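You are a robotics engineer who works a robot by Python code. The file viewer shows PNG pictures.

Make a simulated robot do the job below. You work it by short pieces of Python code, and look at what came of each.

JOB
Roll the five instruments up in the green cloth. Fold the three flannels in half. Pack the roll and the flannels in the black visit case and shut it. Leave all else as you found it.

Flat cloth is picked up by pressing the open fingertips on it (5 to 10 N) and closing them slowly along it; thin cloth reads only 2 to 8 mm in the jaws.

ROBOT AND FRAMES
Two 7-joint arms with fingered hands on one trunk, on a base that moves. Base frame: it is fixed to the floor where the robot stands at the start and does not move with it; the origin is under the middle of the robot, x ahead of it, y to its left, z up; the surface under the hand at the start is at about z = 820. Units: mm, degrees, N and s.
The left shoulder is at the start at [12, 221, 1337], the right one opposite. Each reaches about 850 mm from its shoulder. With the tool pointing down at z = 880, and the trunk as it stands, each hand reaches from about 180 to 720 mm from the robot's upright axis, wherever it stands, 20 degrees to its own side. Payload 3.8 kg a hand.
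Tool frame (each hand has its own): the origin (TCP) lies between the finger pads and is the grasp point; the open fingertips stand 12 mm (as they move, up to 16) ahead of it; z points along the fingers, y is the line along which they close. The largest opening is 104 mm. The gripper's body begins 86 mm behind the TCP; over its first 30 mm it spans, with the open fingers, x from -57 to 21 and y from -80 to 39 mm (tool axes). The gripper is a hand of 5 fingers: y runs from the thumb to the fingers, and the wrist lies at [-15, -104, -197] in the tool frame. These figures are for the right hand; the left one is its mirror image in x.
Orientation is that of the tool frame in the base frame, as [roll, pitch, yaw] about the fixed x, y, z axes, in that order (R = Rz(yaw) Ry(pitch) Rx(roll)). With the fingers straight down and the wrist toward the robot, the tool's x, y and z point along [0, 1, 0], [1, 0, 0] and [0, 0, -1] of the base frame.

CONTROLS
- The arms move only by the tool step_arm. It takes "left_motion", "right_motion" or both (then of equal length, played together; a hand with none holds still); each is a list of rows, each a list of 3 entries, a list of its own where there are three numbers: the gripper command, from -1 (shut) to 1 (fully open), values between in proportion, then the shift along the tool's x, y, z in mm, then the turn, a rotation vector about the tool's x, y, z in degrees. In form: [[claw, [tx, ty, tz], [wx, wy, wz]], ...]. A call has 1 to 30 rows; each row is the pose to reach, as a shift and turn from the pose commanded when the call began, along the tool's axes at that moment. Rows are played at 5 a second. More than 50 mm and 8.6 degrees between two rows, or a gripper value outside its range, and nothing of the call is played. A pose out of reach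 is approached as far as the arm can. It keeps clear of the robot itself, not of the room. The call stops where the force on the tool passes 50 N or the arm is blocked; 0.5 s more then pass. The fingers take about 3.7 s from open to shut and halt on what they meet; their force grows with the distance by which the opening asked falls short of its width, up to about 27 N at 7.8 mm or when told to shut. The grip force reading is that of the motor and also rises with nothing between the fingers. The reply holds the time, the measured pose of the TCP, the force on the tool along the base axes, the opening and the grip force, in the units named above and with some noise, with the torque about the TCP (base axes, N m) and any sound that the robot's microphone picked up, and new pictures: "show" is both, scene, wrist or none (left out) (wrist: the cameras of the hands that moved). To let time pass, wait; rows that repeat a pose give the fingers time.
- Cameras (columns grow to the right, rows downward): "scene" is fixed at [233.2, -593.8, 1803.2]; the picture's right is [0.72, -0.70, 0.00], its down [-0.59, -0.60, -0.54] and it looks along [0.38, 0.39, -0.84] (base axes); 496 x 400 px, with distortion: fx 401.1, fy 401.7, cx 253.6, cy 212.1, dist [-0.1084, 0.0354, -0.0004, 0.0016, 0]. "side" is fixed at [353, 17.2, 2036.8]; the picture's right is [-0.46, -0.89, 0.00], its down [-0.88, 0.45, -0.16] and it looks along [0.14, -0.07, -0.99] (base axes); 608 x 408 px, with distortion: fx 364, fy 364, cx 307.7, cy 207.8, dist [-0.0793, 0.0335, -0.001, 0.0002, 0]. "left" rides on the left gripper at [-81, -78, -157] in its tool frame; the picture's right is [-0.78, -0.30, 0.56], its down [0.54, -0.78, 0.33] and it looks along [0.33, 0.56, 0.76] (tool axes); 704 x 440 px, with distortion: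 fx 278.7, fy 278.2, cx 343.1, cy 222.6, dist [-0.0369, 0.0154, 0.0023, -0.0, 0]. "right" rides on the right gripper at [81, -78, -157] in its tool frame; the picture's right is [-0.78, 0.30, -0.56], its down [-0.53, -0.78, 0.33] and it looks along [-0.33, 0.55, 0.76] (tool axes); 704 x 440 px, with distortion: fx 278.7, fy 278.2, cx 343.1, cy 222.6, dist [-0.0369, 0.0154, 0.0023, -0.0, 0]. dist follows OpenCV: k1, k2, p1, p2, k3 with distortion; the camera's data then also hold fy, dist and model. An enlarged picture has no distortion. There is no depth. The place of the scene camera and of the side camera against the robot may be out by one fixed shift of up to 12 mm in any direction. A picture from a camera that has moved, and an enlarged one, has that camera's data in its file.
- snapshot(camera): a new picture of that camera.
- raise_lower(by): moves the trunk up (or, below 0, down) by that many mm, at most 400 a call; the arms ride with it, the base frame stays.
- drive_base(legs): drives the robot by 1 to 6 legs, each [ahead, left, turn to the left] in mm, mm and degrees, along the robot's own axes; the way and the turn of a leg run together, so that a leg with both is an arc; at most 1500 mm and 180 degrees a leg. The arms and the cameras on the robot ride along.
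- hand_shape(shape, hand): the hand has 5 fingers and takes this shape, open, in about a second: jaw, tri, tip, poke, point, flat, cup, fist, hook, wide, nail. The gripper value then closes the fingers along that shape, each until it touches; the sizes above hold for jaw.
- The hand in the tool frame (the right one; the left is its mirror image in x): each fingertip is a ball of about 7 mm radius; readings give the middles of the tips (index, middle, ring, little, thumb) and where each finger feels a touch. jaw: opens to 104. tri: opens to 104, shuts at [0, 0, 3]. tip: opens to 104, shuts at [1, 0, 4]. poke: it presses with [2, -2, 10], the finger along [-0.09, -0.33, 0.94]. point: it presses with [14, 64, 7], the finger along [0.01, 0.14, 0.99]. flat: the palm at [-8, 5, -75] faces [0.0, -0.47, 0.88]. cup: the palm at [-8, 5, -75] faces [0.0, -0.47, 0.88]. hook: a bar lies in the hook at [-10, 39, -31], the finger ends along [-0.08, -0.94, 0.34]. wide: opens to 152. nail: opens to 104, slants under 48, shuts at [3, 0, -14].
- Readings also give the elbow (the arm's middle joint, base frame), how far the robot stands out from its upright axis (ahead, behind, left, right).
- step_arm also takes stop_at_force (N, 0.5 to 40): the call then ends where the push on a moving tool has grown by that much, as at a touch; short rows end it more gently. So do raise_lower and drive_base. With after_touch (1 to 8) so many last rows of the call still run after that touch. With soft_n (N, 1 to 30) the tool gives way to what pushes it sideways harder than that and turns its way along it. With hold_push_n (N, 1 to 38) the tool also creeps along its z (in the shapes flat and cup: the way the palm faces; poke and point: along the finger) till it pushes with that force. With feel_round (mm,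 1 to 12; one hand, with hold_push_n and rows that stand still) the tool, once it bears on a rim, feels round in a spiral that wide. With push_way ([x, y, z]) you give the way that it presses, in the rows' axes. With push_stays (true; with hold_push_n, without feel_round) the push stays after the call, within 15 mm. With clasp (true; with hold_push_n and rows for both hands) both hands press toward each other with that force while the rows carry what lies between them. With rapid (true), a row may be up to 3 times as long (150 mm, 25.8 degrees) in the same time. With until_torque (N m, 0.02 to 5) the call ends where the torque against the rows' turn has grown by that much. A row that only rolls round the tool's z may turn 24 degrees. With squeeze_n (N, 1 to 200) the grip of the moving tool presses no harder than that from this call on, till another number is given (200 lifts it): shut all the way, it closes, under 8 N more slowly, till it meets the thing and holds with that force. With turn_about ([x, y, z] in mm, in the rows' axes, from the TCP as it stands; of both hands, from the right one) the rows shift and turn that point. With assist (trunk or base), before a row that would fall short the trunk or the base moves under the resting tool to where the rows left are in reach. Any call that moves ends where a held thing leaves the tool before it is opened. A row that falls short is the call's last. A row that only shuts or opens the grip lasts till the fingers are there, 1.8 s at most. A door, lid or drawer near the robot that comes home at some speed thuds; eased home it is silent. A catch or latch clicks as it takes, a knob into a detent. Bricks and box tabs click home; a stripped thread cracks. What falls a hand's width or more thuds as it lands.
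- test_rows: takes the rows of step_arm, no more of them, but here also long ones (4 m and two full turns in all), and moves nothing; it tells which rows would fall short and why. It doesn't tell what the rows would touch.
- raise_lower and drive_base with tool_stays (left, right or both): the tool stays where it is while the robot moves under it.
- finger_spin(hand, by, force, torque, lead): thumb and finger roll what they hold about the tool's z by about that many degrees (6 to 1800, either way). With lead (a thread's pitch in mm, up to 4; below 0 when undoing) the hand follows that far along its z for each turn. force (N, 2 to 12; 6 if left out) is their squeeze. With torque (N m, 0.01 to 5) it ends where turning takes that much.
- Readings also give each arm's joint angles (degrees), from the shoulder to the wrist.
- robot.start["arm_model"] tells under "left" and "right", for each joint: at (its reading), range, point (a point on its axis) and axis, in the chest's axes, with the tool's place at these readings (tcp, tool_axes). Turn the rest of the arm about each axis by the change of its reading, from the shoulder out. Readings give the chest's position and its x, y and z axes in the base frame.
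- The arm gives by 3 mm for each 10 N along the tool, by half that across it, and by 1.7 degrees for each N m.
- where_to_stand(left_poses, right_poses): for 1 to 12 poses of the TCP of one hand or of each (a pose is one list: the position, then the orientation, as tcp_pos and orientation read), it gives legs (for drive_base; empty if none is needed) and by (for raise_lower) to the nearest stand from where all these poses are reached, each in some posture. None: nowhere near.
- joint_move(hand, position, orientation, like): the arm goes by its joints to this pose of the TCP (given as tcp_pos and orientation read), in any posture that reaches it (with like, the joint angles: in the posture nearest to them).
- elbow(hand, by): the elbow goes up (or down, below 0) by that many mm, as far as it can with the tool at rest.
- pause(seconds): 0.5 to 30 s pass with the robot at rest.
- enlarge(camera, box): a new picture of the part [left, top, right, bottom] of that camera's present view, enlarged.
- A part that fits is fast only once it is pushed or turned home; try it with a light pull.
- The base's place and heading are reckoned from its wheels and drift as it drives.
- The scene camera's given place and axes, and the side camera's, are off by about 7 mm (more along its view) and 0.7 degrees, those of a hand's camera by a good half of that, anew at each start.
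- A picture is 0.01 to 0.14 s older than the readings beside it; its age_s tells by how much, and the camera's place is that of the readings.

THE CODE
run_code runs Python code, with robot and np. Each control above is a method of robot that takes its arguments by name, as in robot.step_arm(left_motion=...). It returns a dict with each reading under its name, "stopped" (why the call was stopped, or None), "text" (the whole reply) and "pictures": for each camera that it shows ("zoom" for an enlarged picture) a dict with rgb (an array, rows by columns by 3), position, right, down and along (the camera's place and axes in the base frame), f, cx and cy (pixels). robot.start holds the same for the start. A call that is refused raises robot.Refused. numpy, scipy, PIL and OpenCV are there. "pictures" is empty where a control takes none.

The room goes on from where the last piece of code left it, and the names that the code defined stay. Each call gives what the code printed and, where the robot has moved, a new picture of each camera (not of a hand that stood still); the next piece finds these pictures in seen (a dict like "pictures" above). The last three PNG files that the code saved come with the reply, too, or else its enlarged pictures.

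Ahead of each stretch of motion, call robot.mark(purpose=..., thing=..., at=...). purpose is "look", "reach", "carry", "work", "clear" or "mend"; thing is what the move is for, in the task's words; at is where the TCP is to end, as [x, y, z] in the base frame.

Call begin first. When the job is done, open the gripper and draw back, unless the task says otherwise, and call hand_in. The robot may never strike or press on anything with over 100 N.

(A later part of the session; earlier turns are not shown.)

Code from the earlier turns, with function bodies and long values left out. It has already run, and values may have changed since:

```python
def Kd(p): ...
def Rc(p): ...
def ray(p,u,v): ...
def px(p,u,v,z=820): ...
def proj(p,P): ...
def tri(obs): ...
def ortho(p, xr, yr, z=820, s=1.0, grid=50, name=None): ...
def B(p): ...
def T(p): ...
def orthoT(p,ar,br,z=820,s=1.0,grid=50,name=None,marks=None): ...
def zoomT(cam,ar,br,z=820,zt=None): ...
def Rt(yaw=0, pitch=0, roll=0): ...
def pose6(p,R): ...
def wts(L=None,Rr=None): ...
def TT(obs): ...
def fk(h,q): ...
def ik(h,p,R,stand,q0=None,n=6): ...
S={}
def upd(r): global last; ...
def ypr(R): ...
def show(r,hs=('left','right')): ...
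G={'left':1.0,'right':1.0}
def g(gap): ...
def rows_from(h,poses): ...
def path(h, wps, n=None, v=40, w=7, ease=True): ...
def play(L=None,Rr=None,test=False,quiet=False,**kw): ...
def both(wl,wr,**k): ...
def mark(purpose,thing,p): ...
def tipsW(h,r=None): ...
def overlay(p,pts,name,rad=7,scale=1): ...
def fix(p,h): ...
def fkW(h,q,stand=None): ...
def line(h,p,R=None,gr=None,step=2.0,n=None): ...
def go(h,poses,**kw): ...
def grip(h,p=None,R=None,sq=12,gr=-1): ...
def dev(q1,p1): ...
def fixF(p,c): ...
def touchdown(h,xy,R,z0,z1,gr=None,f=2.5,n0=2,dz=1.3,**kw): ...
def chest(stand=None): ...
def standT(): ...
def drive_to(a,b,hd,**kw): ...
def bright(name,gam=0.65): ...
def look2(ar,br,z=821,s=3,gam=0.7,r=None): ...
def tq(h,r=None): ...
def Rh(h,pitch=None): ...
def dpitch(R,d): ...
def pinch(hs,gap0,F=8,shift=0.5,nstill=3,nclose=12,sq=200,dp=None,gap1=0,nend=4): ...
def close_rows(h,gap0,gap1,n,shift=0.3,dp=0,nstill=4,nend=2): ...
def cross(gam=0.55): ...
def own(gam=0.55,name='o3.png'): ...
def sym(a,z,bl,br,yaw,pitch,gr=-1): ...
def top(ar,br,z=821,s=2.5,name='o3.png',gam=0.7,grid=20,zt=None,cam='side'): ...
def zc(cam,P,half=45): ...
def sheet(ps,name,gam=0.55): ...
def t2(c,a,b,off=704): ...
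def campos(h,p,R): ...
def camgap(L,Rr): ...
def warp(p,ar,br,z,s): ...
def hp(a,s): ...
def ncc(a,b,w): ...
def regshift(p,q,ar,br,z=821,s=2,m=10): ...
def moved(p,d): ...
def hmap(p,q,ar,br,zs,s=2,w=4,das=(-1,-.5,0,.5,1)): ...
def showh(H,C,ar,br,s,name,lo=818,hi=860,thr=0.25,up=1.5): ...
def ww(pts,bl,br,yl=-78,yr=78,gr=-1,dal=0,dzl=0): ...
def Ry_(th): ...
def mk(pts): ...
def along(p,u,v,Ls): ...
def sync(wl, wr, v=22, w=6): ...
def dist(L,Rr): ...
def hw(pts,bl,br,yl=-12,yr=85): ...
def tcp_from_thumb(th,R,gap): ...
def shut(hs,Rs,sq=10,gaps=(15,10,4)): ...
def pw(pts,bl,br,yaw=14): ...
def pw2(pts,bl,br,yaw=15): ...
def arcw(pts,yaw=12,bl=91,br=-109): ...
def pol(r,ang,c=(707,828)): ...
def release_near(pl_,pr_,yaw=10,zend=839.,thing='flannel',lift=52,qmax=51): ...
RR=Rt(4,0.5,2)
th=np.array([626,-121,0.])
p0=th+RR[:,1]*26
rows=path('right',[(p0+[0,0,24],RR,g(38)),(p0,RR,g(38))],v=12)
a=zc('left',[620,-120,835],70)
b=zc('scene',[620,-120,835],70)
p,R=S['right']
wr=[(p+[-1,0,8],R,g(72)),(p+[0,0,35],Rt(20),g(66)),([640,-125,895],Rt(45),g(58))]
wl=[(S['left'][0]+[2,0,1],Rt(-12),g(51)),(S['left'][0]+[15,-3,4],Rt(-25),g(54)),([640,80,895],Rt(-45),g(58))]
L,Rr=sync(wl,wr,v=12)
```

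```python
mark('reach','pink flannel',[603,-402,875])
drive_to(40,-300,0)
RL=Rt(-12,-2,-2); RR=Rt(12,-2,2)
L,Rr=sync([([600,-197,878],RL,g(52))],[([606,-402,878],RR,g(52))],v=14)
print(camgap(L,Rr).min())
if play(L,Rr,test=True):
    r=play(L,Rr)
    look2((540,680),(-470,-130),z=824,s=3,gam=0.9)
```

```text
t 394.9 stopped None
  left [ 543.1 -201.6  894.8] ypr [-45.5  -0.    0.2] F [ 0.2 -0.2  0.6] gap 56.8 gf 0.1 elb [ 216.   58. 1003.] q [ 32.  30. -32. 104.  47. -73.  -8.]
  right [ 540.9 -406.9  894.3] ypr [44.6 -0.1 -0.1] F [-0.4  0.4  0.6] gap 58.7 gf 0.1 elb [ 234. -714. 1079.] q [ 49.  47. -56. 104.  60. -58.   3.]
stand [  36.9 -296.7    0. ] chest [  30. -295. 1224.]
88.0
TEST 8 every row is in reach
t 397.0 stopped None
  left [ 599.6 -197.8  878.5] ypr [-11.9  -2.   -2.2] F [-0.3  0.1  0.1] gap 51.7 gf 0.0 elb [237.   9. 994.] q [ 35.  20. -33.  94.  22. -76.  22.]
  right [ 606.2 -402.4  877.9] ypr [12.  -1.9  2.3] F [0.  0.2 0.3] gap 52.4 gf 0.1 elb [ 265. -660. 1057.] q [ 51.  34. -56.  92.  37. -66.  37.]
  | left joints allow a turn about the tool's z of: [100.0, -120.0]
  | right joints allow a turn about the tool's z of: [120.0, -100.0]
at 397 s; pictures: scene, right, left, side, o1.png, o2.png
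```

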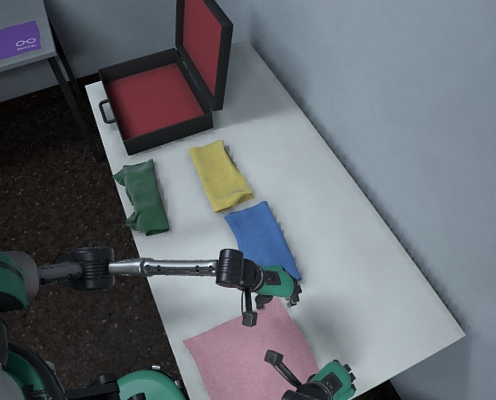

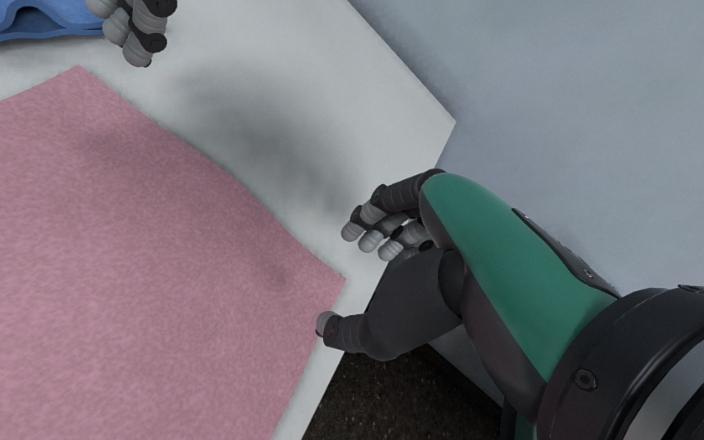

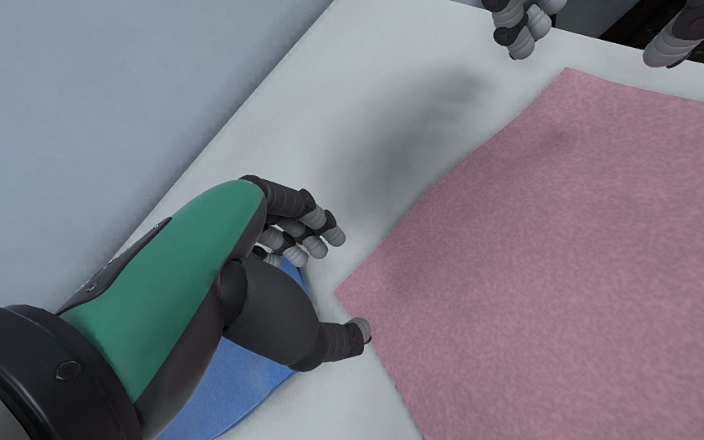

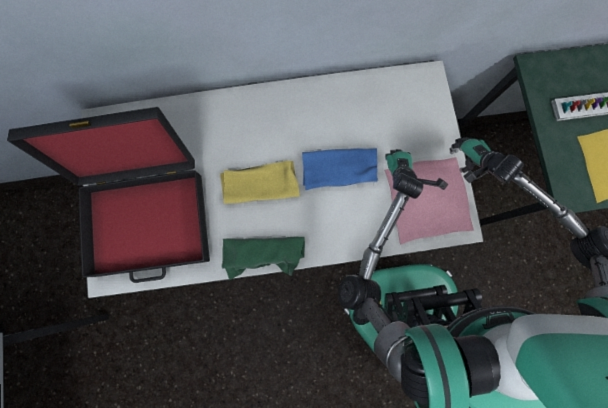

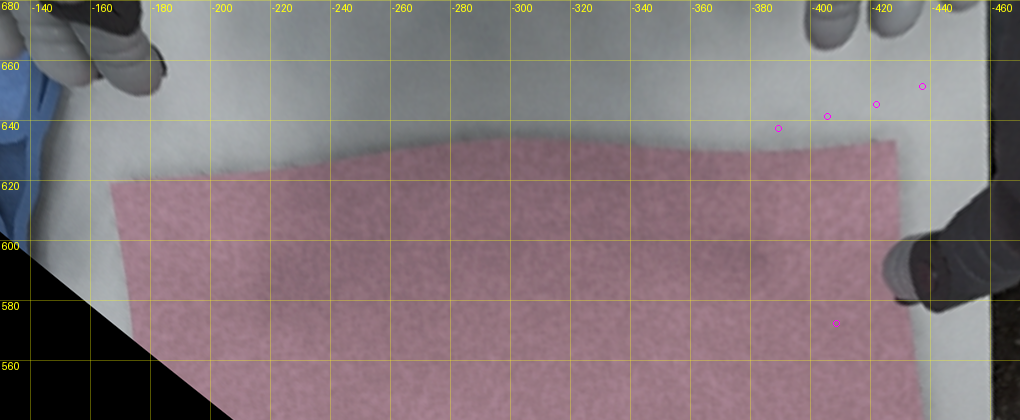

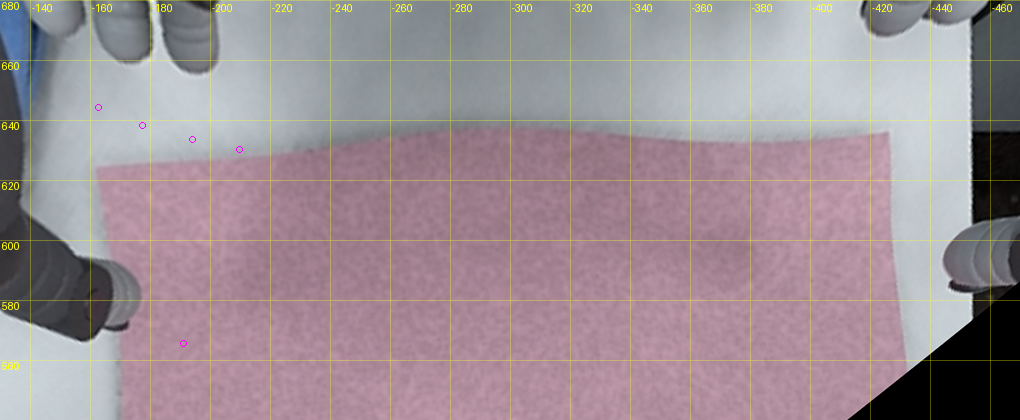

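```python
RL=Rt(-8,-2.0); RR=Rt(10,-2.0)
pL=np.array([605.5,-194,833.]); pR=np.array([607.5,-399.5,833.])
t0={h:tq(h) for h in S}
L,Rr=sync([(pL+[0,0,16],RL,g(52)),(pL,RL,g(52))],[(pR+[0,0,16],RR,g(52)),(pR,RR,g(52))],v=12)
print(camgap(L,Rr).min())
mark('reach','pink flannel',pR)
r=play(L,Rr,quiet=True)
r=play([(S['left'][0],RL,g(52))]*5,[(S['right'][0],RR,g(52))]*5,hold_push_n=6.5)
for h in S: print(h,tq(h)-t0[h])
own(0.9)
```

```text
68.0
t 400.2 stopped None
  left [ 605.8 -194.1  831.4] ypr [-8.1 -1.6  0.1] F [0.  0.  6.2] gap 52.6 gf 0.0 elb [230.  -0. 986.] q [ 33.  18. -35.  88.  16. -70.  26.]
  right [ 607.4 -399.6  831.8] ypr [ 9.8 -1.8 -0.2] F [-0.6 -0.3  6.8] gap 52.4 gf 0.1 elb [ 263. -644. 1042.] q [ 48.  30. -58.  87.  30. -63.  40.]
  | left_touch: [[-9.4, 35.0, 11.7], [7.2, 33.0, 12.1], -, -, -]
  | right_touch: [[10.7, 34.5, 12.2], [-7.3, 32.2, 12.7], -, -, -]
  | left joints allow a turn about the tool's z of: [100.0, -100.0]
  | right joints allow a turn about the tool's z of: [110.0, -90.0]
left [-0.022 -0.026  0.029]
right [0.005 0.029 0.008]
at 400 s; pictures: scene, right, left, side, o3.png
```

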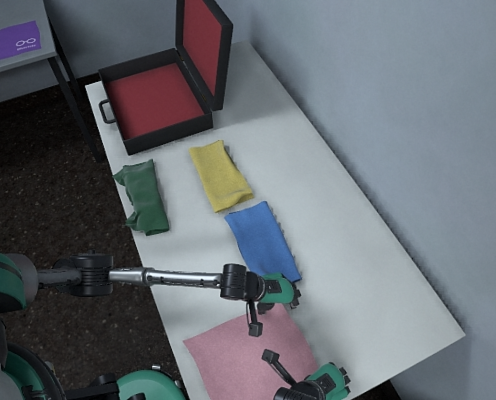

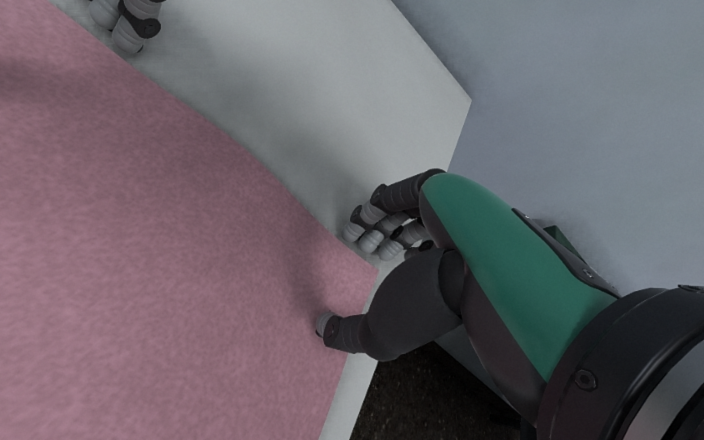

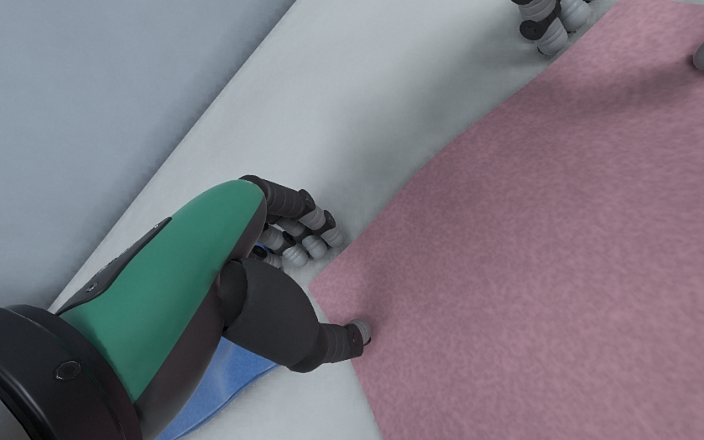

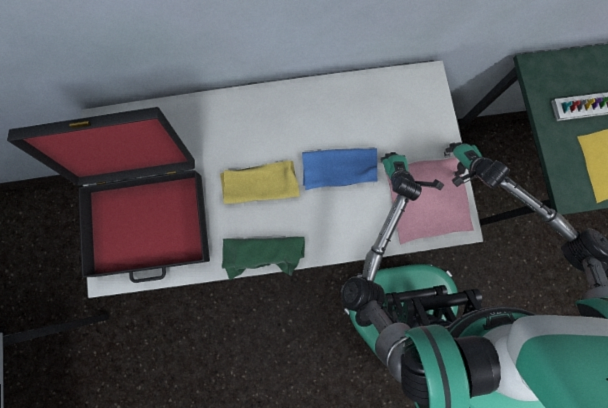

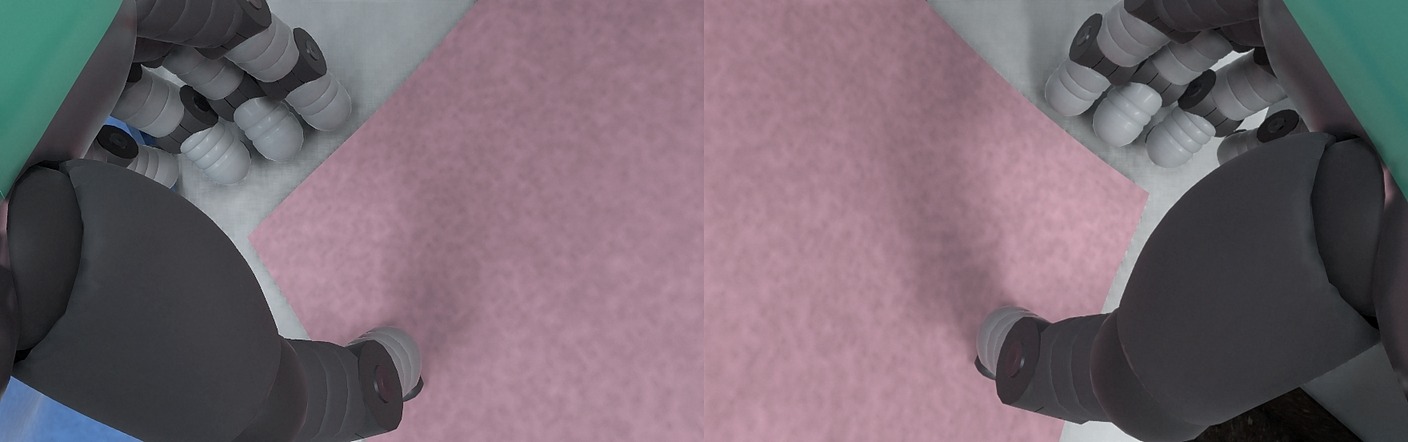

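```python
L=close_rows('left',52,22,10,shift=-0.3,dp=-0.3,nstill=1,nend=1); Rr=close_rows('right',52,22,10,shift=-0.3,dp=-0.3,nstill=1,nend=1)
r=play(L,Rr,hold_push_n=6.5,squeeze_n=10)
own(0.9)
```

```text
t 405.7 stopped None
  left [ 596.8 -193.4  830.6] ypr [-8.2 -1.9  0.1] F [ 0.3 -0.4  7.4] gap 17.4 gf 0.4 elb [224.   3. 984.] q [ 32.  19. -35.  90.  16. -71.  26.]
  right [ 598.8 -400.6  830.7] ypr [ 9.9 -1.7 -0.1] F [0.7 0.7 8.1] gap 16.0 gf 1.0 elb [ 258. -648. 1040.] q [ 47.  32. -58.  89.  29. -64.  40.]
  | left_touch: [[-10.0, 13.8, 11.7], [7.3, 14.6, 12.4], -, -, -]
  | right_touch: [[8.9, 13.6, 12.2], -, -, -, -]
  | left joints allow a turn about the tool's z of: [100.0, -110.0]
  | right joints allow a turn about the tool's z of: [110.0, -100.0]
at 406 s; pictures: scene, right, left, side, o3.png
```

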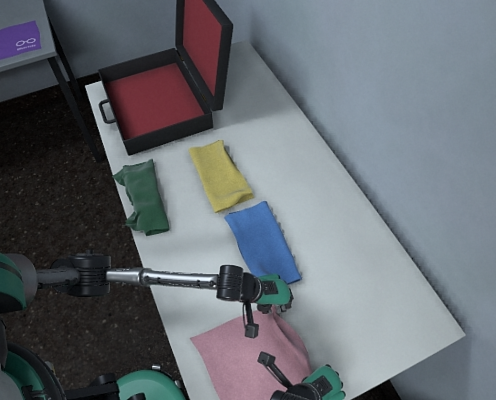

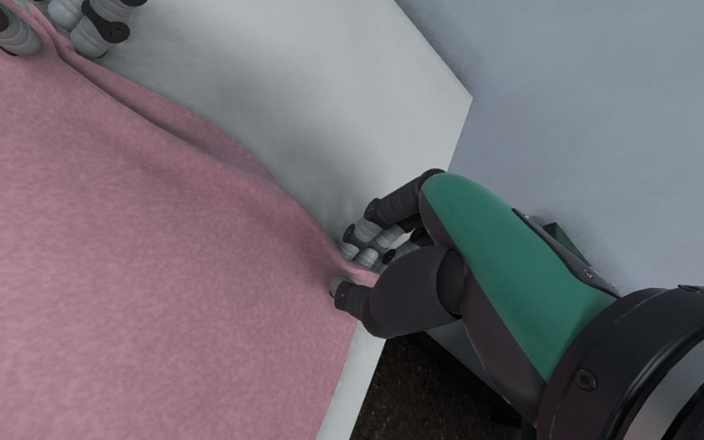

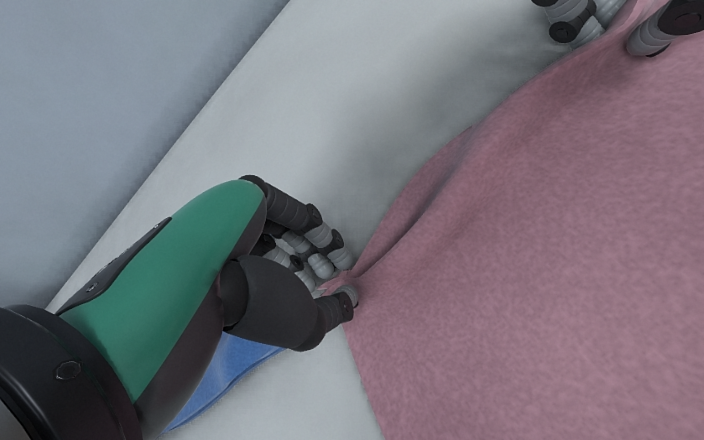

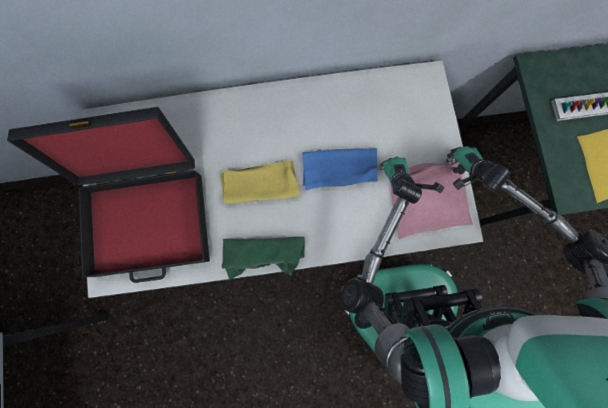

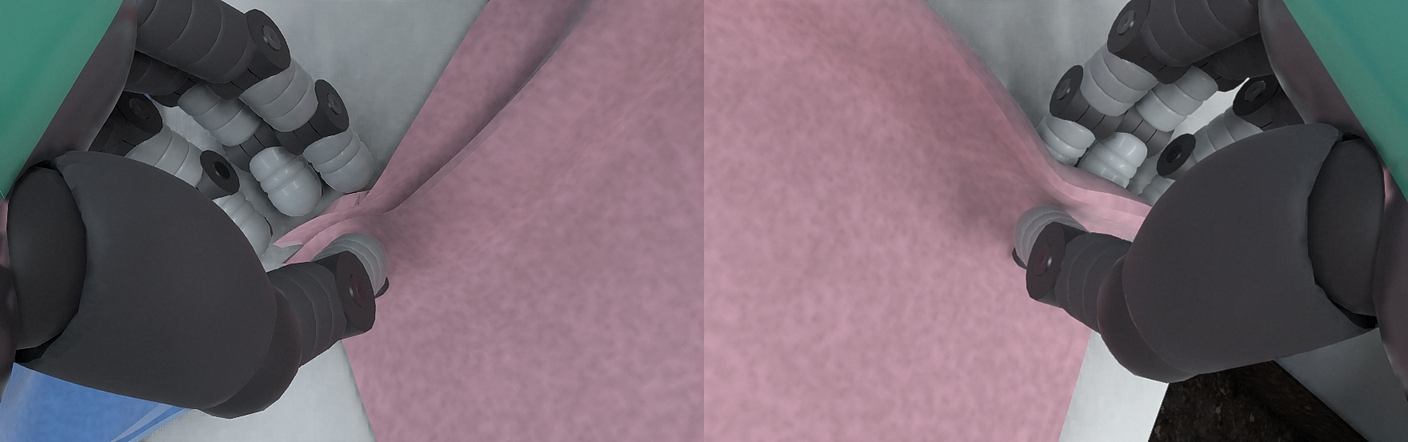

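```python
shut(['left','right'],{'left':Rt(-8,-1.5),'right':Rt(10,-1.5)},gaps=(13,8,3))
mark('work','pink flannel',S['right'][0]+[0,0,28])
L,Rr=sync([(S['left'][0]+[0,-1,28],Rt(-11,2),-1)],[(S['right'][0]+[0,1,28],Rt(12,2),-1)],v=8)
r=play(L,Rr)
own(0.9)
```

```text
left gap 10.2 10.0 [[-6.6, 9.8, 3.4], [11.4, 11.3, 3.0], [28.0, 7.7, 0.7], [43.2, 8.8, -12.2], [-0.9, -7.4, 0.8]]
right gap 14.6 10.4 [[5.7, 10.8, 2.7], [-11.7, 11.4, 3.4], [-26.7, 8.7, 1.1], [-43.3, 10.8, -12.1], [0.8, -6.8, -1.0]]
t 408.7 stopped None
  left [ 596.6 -193.3  855.1] ypr [-11.    1.6  -0.2] F [-0.7 -0.1  0. ] gap 8.7 gf 10.2 elb [218.  15. 984.] q [ 31.  21. -34.  95.  17. -70.  25.]
  right [ 598.  -400.4  855.6] ypr [11.8  1.8  0.2] F [-0.1  0.5  0.3] gap 11.9 gf 9.6 elb [ 251. -662. 1044.] q [ 46.  35. -56.  95.  29. -63.  40.]
  | left joints allow a turn about the tool's z of: [110.0, -130.0]
  | right joints allow a turn about the tool's z of: [130.0, -110.0]
at 409 s; pictures: scene, right, left, side, o3.png
```

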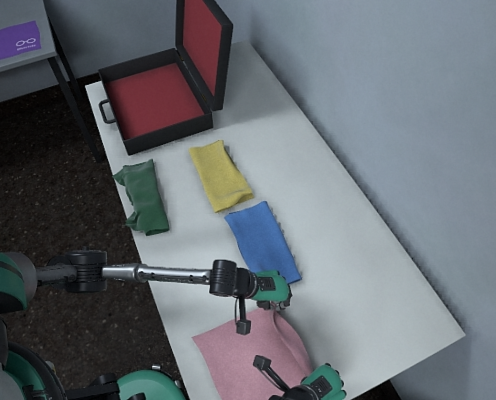

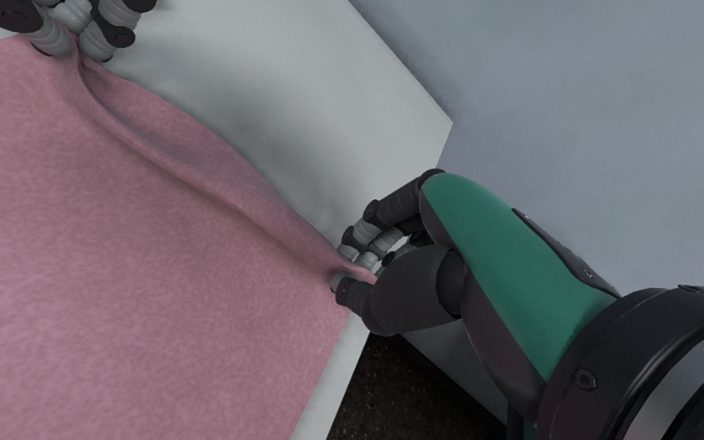

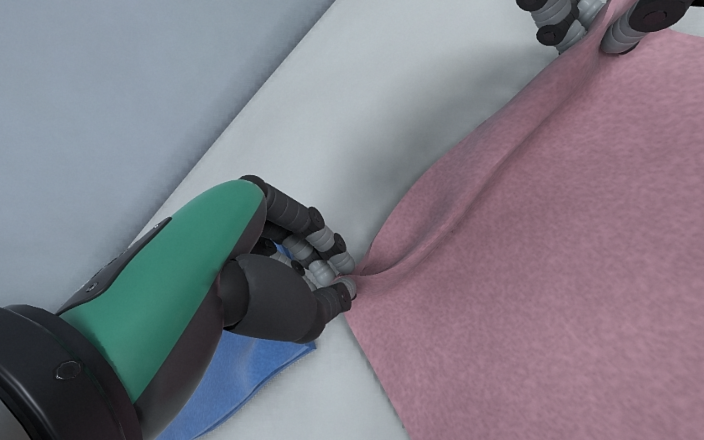

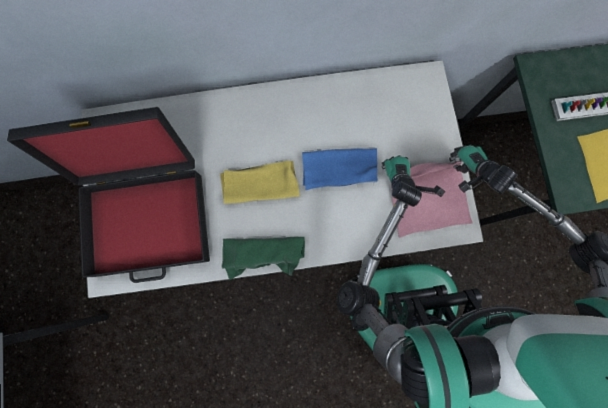

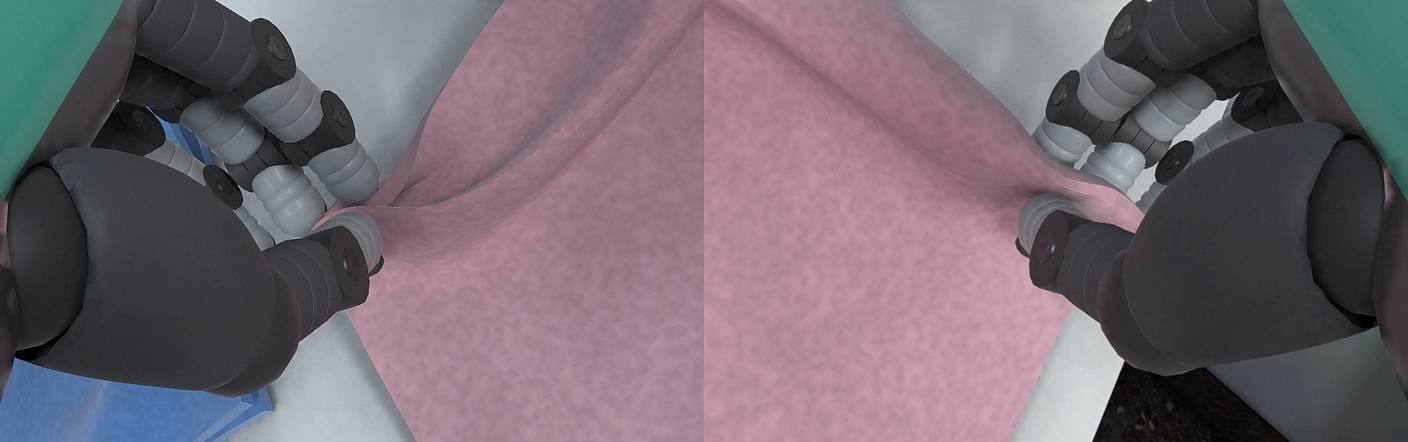

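```python
wl,wr=pw([(600,930,8),(612,1020,18),(618,1088,25)],-199,-403,yaw=13)
L,Rr=sync(wl,wr,v=20)
print(dist(L,Rr),camgap(L,Rr).min())
if play(L,Rr,test=True):
    mark('work','pink flannel',wr[-1][0])
    r=play(L,Rr)
    ps=[zc('scene',[615,-300,960],190),zc('side',[615,-300,960],170)]; sheet(ps,'o2.png',0.85)
```

```text
[207. 206. 205. 204. 204. 204. 204. 204. 204. 204. 204. 204. 204. 204.
 204.] 83.0
TEST 15 every row is in reach
t 412.1 stopped None
  left [ 616.9 -199.6 1088.6] ypr [-13.3  25.3   0.2] F [-1.1  0.1  0.3] gap 7.1 gf 10.1 elb [ 254.   26. 1016.] q [ 40.  23. -26. 115.  17. -77.  24.]
  right [ 617.7 -403.6 1088.5] ypr [13.2 25.1  0. ] F [0.2 0.2 0.1] gap 11.3 gf 10.4 elb [ 261. -698. 1094.] q [ 56.  42. -46. 115.  28. -68.  43.]
  | left joints allow a turn about the tool's z of: [210.0, -90.0]
  | right joints allow a turn about the tool's z of: [70.0, -200.0]
o2.png x offsets [  0 496]
at 413 s; pictures: scene, right, left, side, o2.png
```

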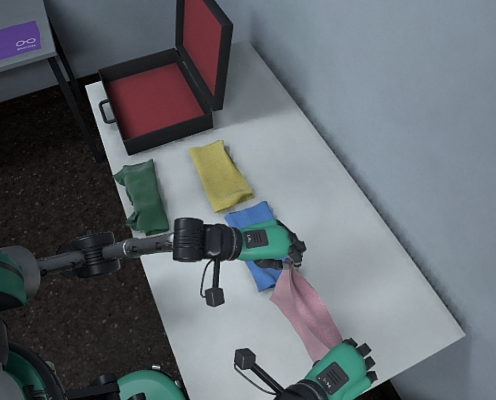

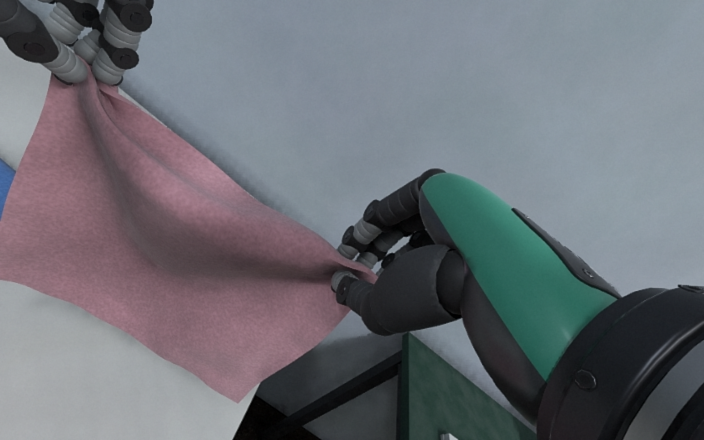

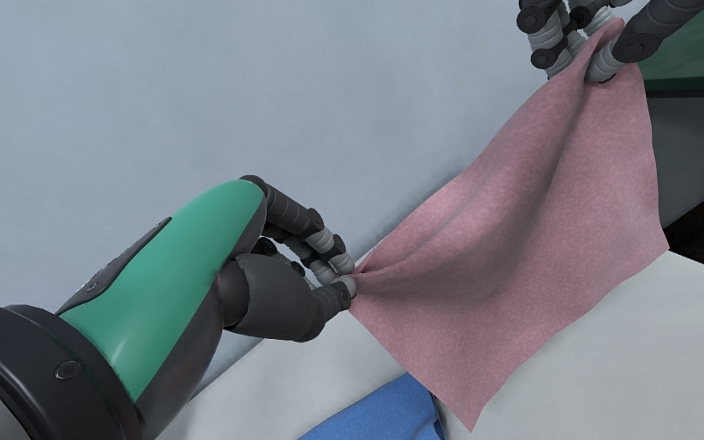

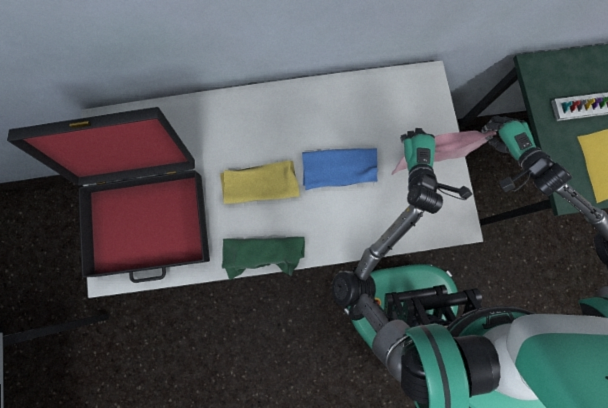

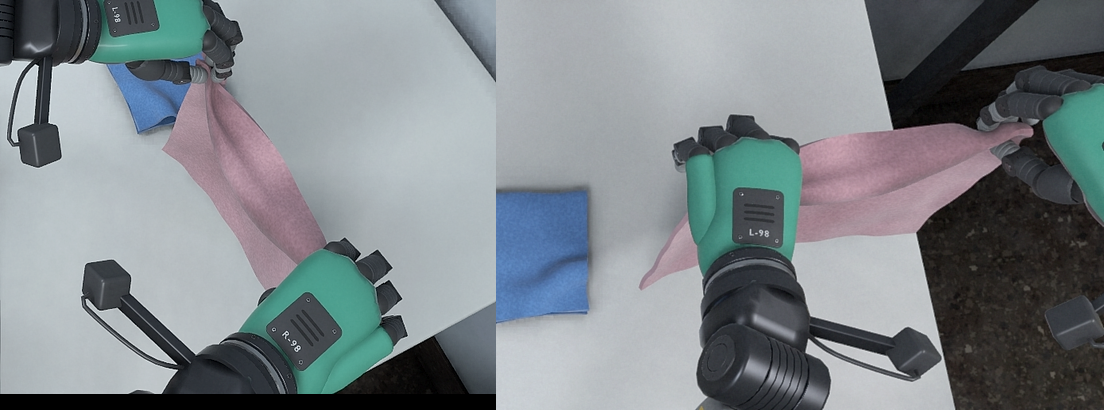

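```python
pr=fix(seen['right'],'right'); pl=fix(seen['left'],'left')
print(TT([(pl,471,432),(ps[0],163,149),(ps[1],145,288)]),TT([(pr,238,402),(pl,668,249),(ps[1],422,232)]))
a=robot.enlarge(camera='left',box=[300,220,420,340])['pictures']['zoom']; b=zc('right',S['left'][0],45); sheet([a,b],'o3.png',0.9)
```

```text
(array([ 588., -180.,  872.]), [4.4, 3.5, 1.5]) (array([ 603., -424.,  898.]), [6.2, 16.3, 8.4])
o3.png x offsets [  0 704]
at 414 s; pictures: o3.png
```

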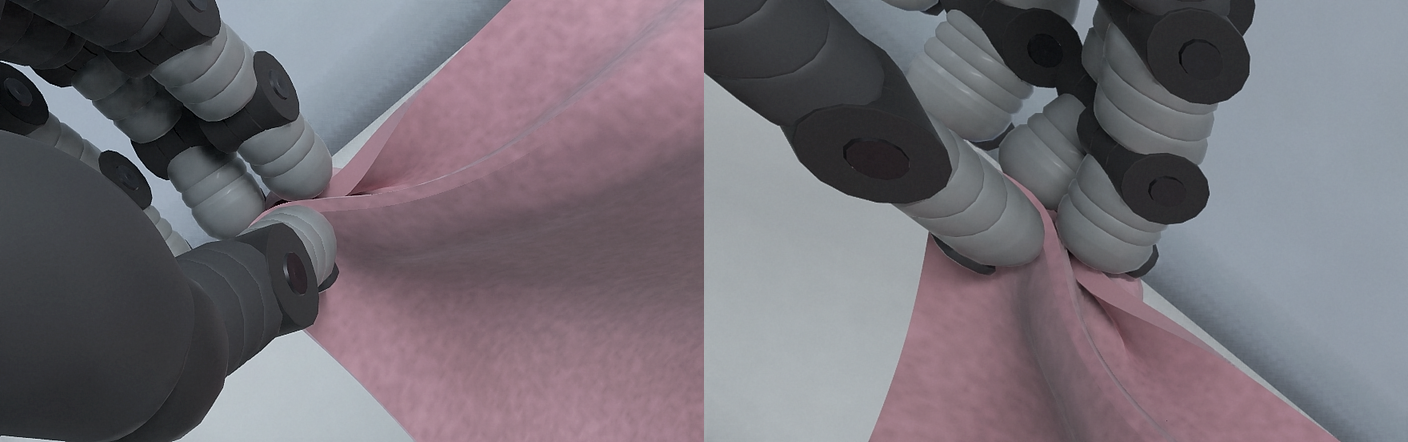

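```python
wl,wr=pw([(630,1058,23),(616,1032,20),(578,1010,17),(520,968,12),(474,928,8)],-200,-403,yaw=13)
L,Rr=sync(wl,wr,v=15)
print(dist(L,Rr).max(),camgap(L,Rr).min())
if play(L,Rr,test=True):
    mark('work','pink flannel',wr[-1][0])
    r=play(L,Rr)
    top((420,660),(-470,-130),z=824,s=2.5,name='o1.png',gam=0.9,zt=930)
    ps=[zc('scene',[530,-300,870],170)]; sheet(ps,'o2.png',0.85)
```

```text
204.0 90.0
TEST 19 every row is in reach
t 418.5 stopped None
  left [ 473.7 -200.1  928. ] ypr [-13.    8.    0.1] F [-0.3  0.2  0.1] gap 7.1 gf 10.1 elb [145.  64. 974.] q [ 15.  31. -31. 131.  12. -81.  33.]
  right [ 473.9 -402.1  927.6] ypr [13.   8.2  0. ] F [-0.2  0.3  0.2] gap 11.3 gf 9.5 elb [ 189. -730. 1061.] q [ 36.  51. -53. 131.  21. -73.  54.]
  | left joints allow a turn about the tool's z of: [230.0, -80.0]
  | right joints allow a turn about the tool's z of: [50.0, -230.0]
o2.png x offsets [0]
at 419 s; pictures: scene, right, left, side, o1.png, o2.png
```

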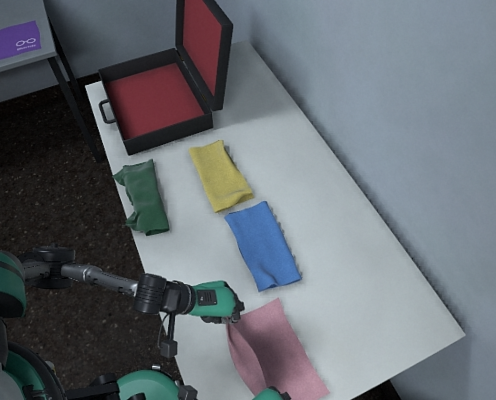

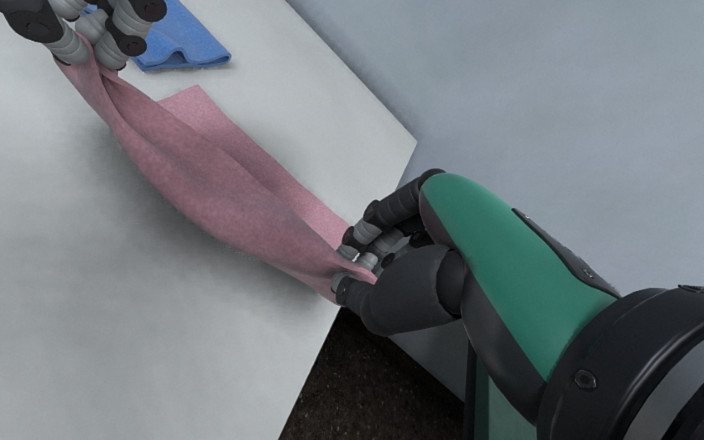

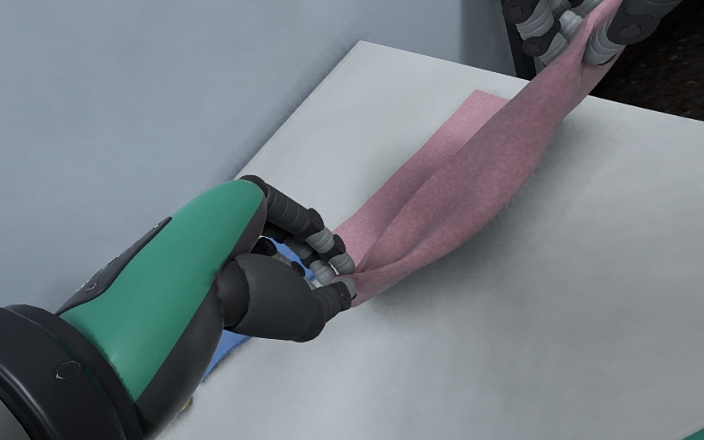

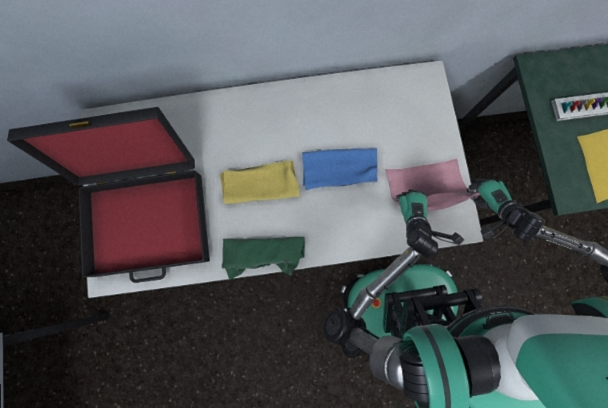

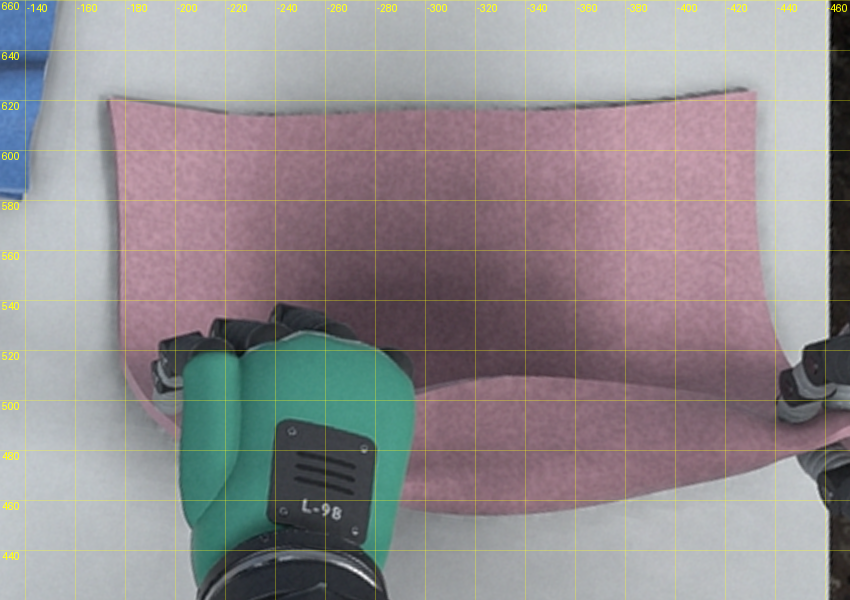

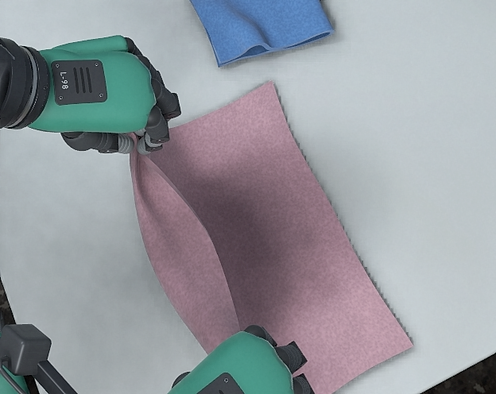

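```python
wl,wr=pw([(510,912,12),(547,891,17),(568,866,20),(574,853,20)],-198,-402,yaw=11)
L,Rr=sync(wl,wr,v=11)
print(dist(L,Rr).max(),camgap(L,Rr).min())
if play(L,Rr,test=True):
    mark('work','pink flannel',wr[-1][0])
    r=play(L,Rr)
    look2((460,660),(-460,-140),z=828,s=3,gam=0.9)
    ps=[zc('scene',[560,-300,840],150),zc('side',[560,-300,840],150)]; sheet(ps,'o3.png',0.85)
```

```text
204.0 87.0
TEST 15 every row is in reach
t 422.1 stopped None
  left [ 573.8 -198.5  853.2] ypr [-11.1  19.9  -0.2] F [-1.1 -0.1  0.7] gap 7.1 gf 10.2 elb [151.  41. 963.] q [ 16.  27. -34. 108.   0. -52.  35.]
  right [ 573.2 -402.5  852.9] ypr [11.  19.8  0. ] F [-0.   0.3  0.2] gap 11.5 gf 10.2 elb [ 196. -695. 1026.] q [ 33.  42. -56. 108.   2. -51.  58.]
  | left joints allow a turn about the tool's z of: [220.0, -70.0]
  | right joints allow a turn about the tool's z of: [140.0, -50.0]
o3.png x offsets [  0 496]
at 422 s; pictures: scene, right, left, side, o1.png, o2.png, o3.png
```

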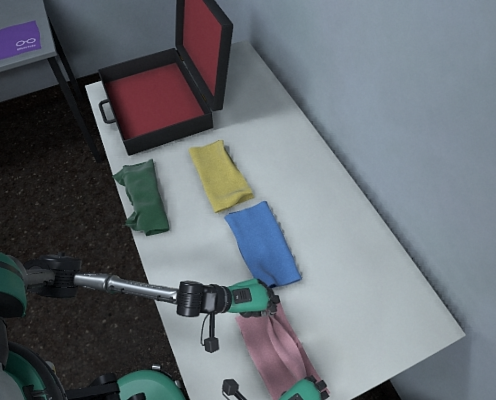

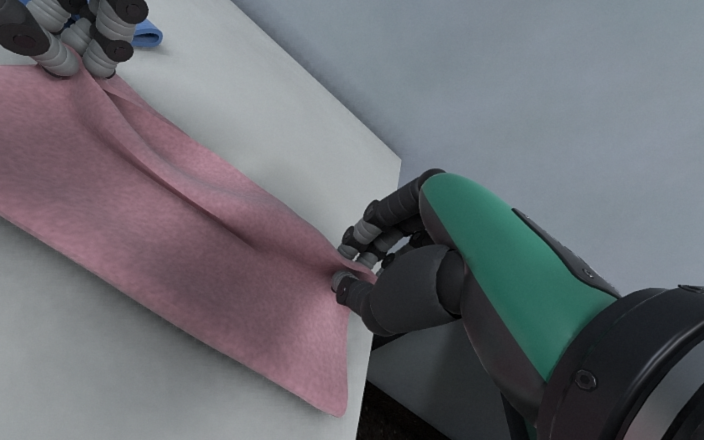

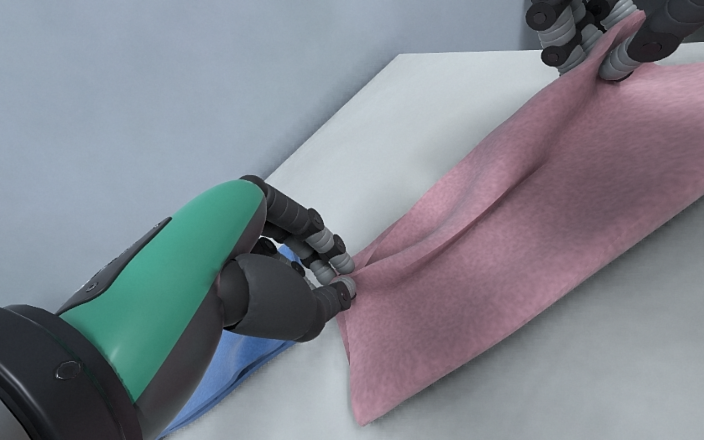

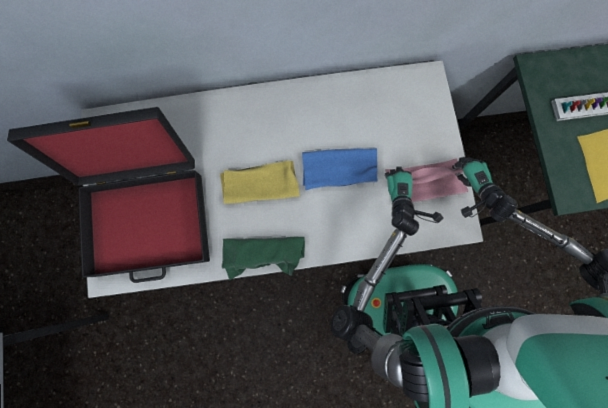

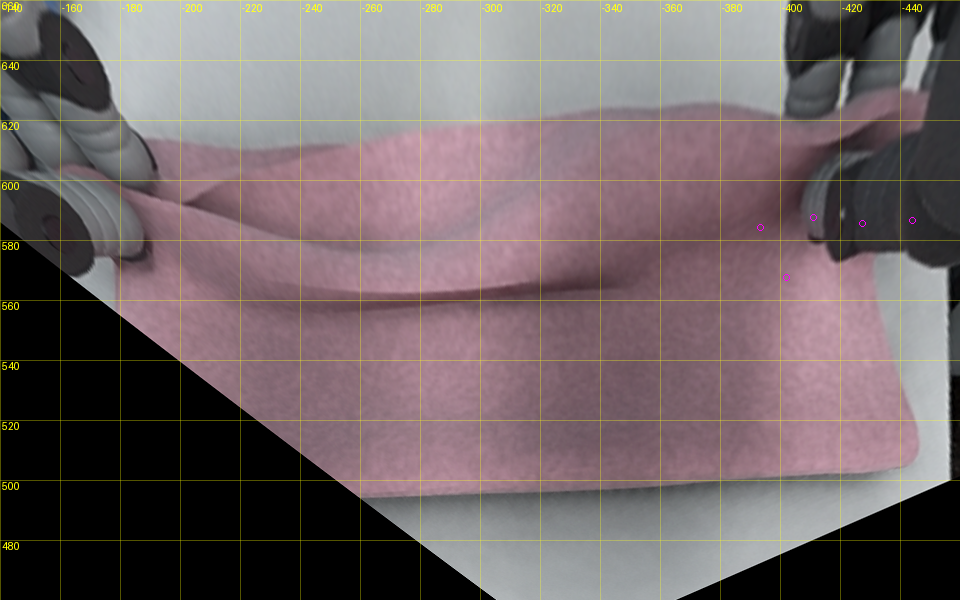

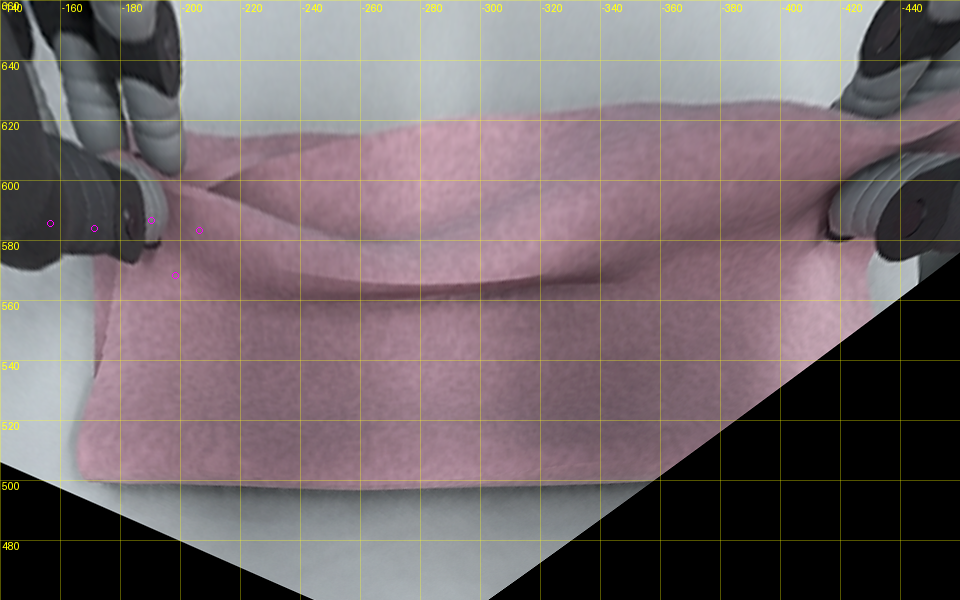

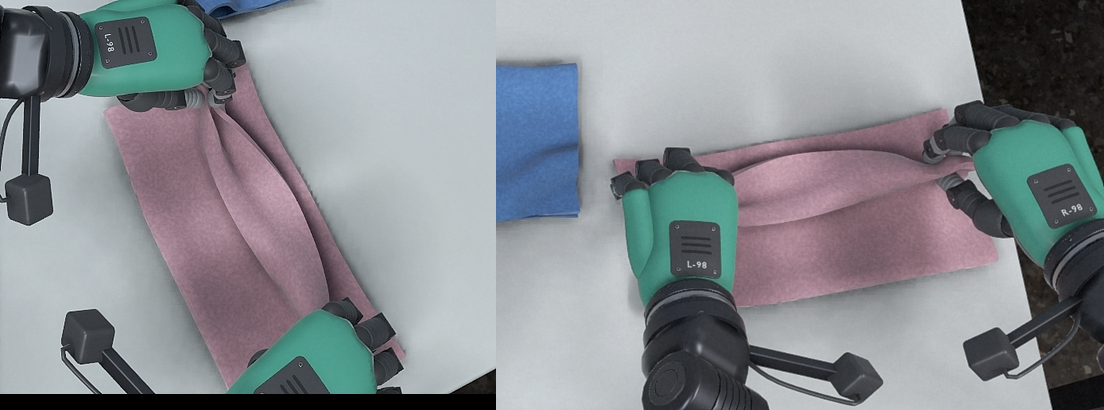

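```python
L,Rr=sync([([578,-187,852],Rt(-11,20),-1)],[([579,-404,852],Rt(11,20),-1)],v=3)
mark('work','pink flannel',[579,-404,852])
r=play(L,Rr)
ps=[zc('scene',[560,-300,840],150),zc('side',[560,-300,840],150)]; sheet(ps,'o3.png',0.85)
```

```text
t 424.0 stopped None
  left [ 577.7 -186.6  851.7] ypr [-10.8  19.9   0.3] F [-1.3 -0.2  0.5] gap 7.1 gf 9.9 elb [150.  46. 966.] q [ 16.  28. -33. 107.   1. -51.  35.]
  right [ 579.7 -404.   851.6] ypr [11.  19.8  0. ] F [-0.1  0.7  0.1] gap 11.5 gf 10.2 elb [ 199. -693. 1026.] q [ 34.  42. -56. 106.   2. -50.  58.]
  | left joints allow a turn about the tool's z of: [220.0, -80.0]
  | right joints allow a turn about the tool's z of: [150.0, -50.0]
o3.png x offsets [  0 496]
at 424 s; pictures: scene, right, left, side, o3.png
```

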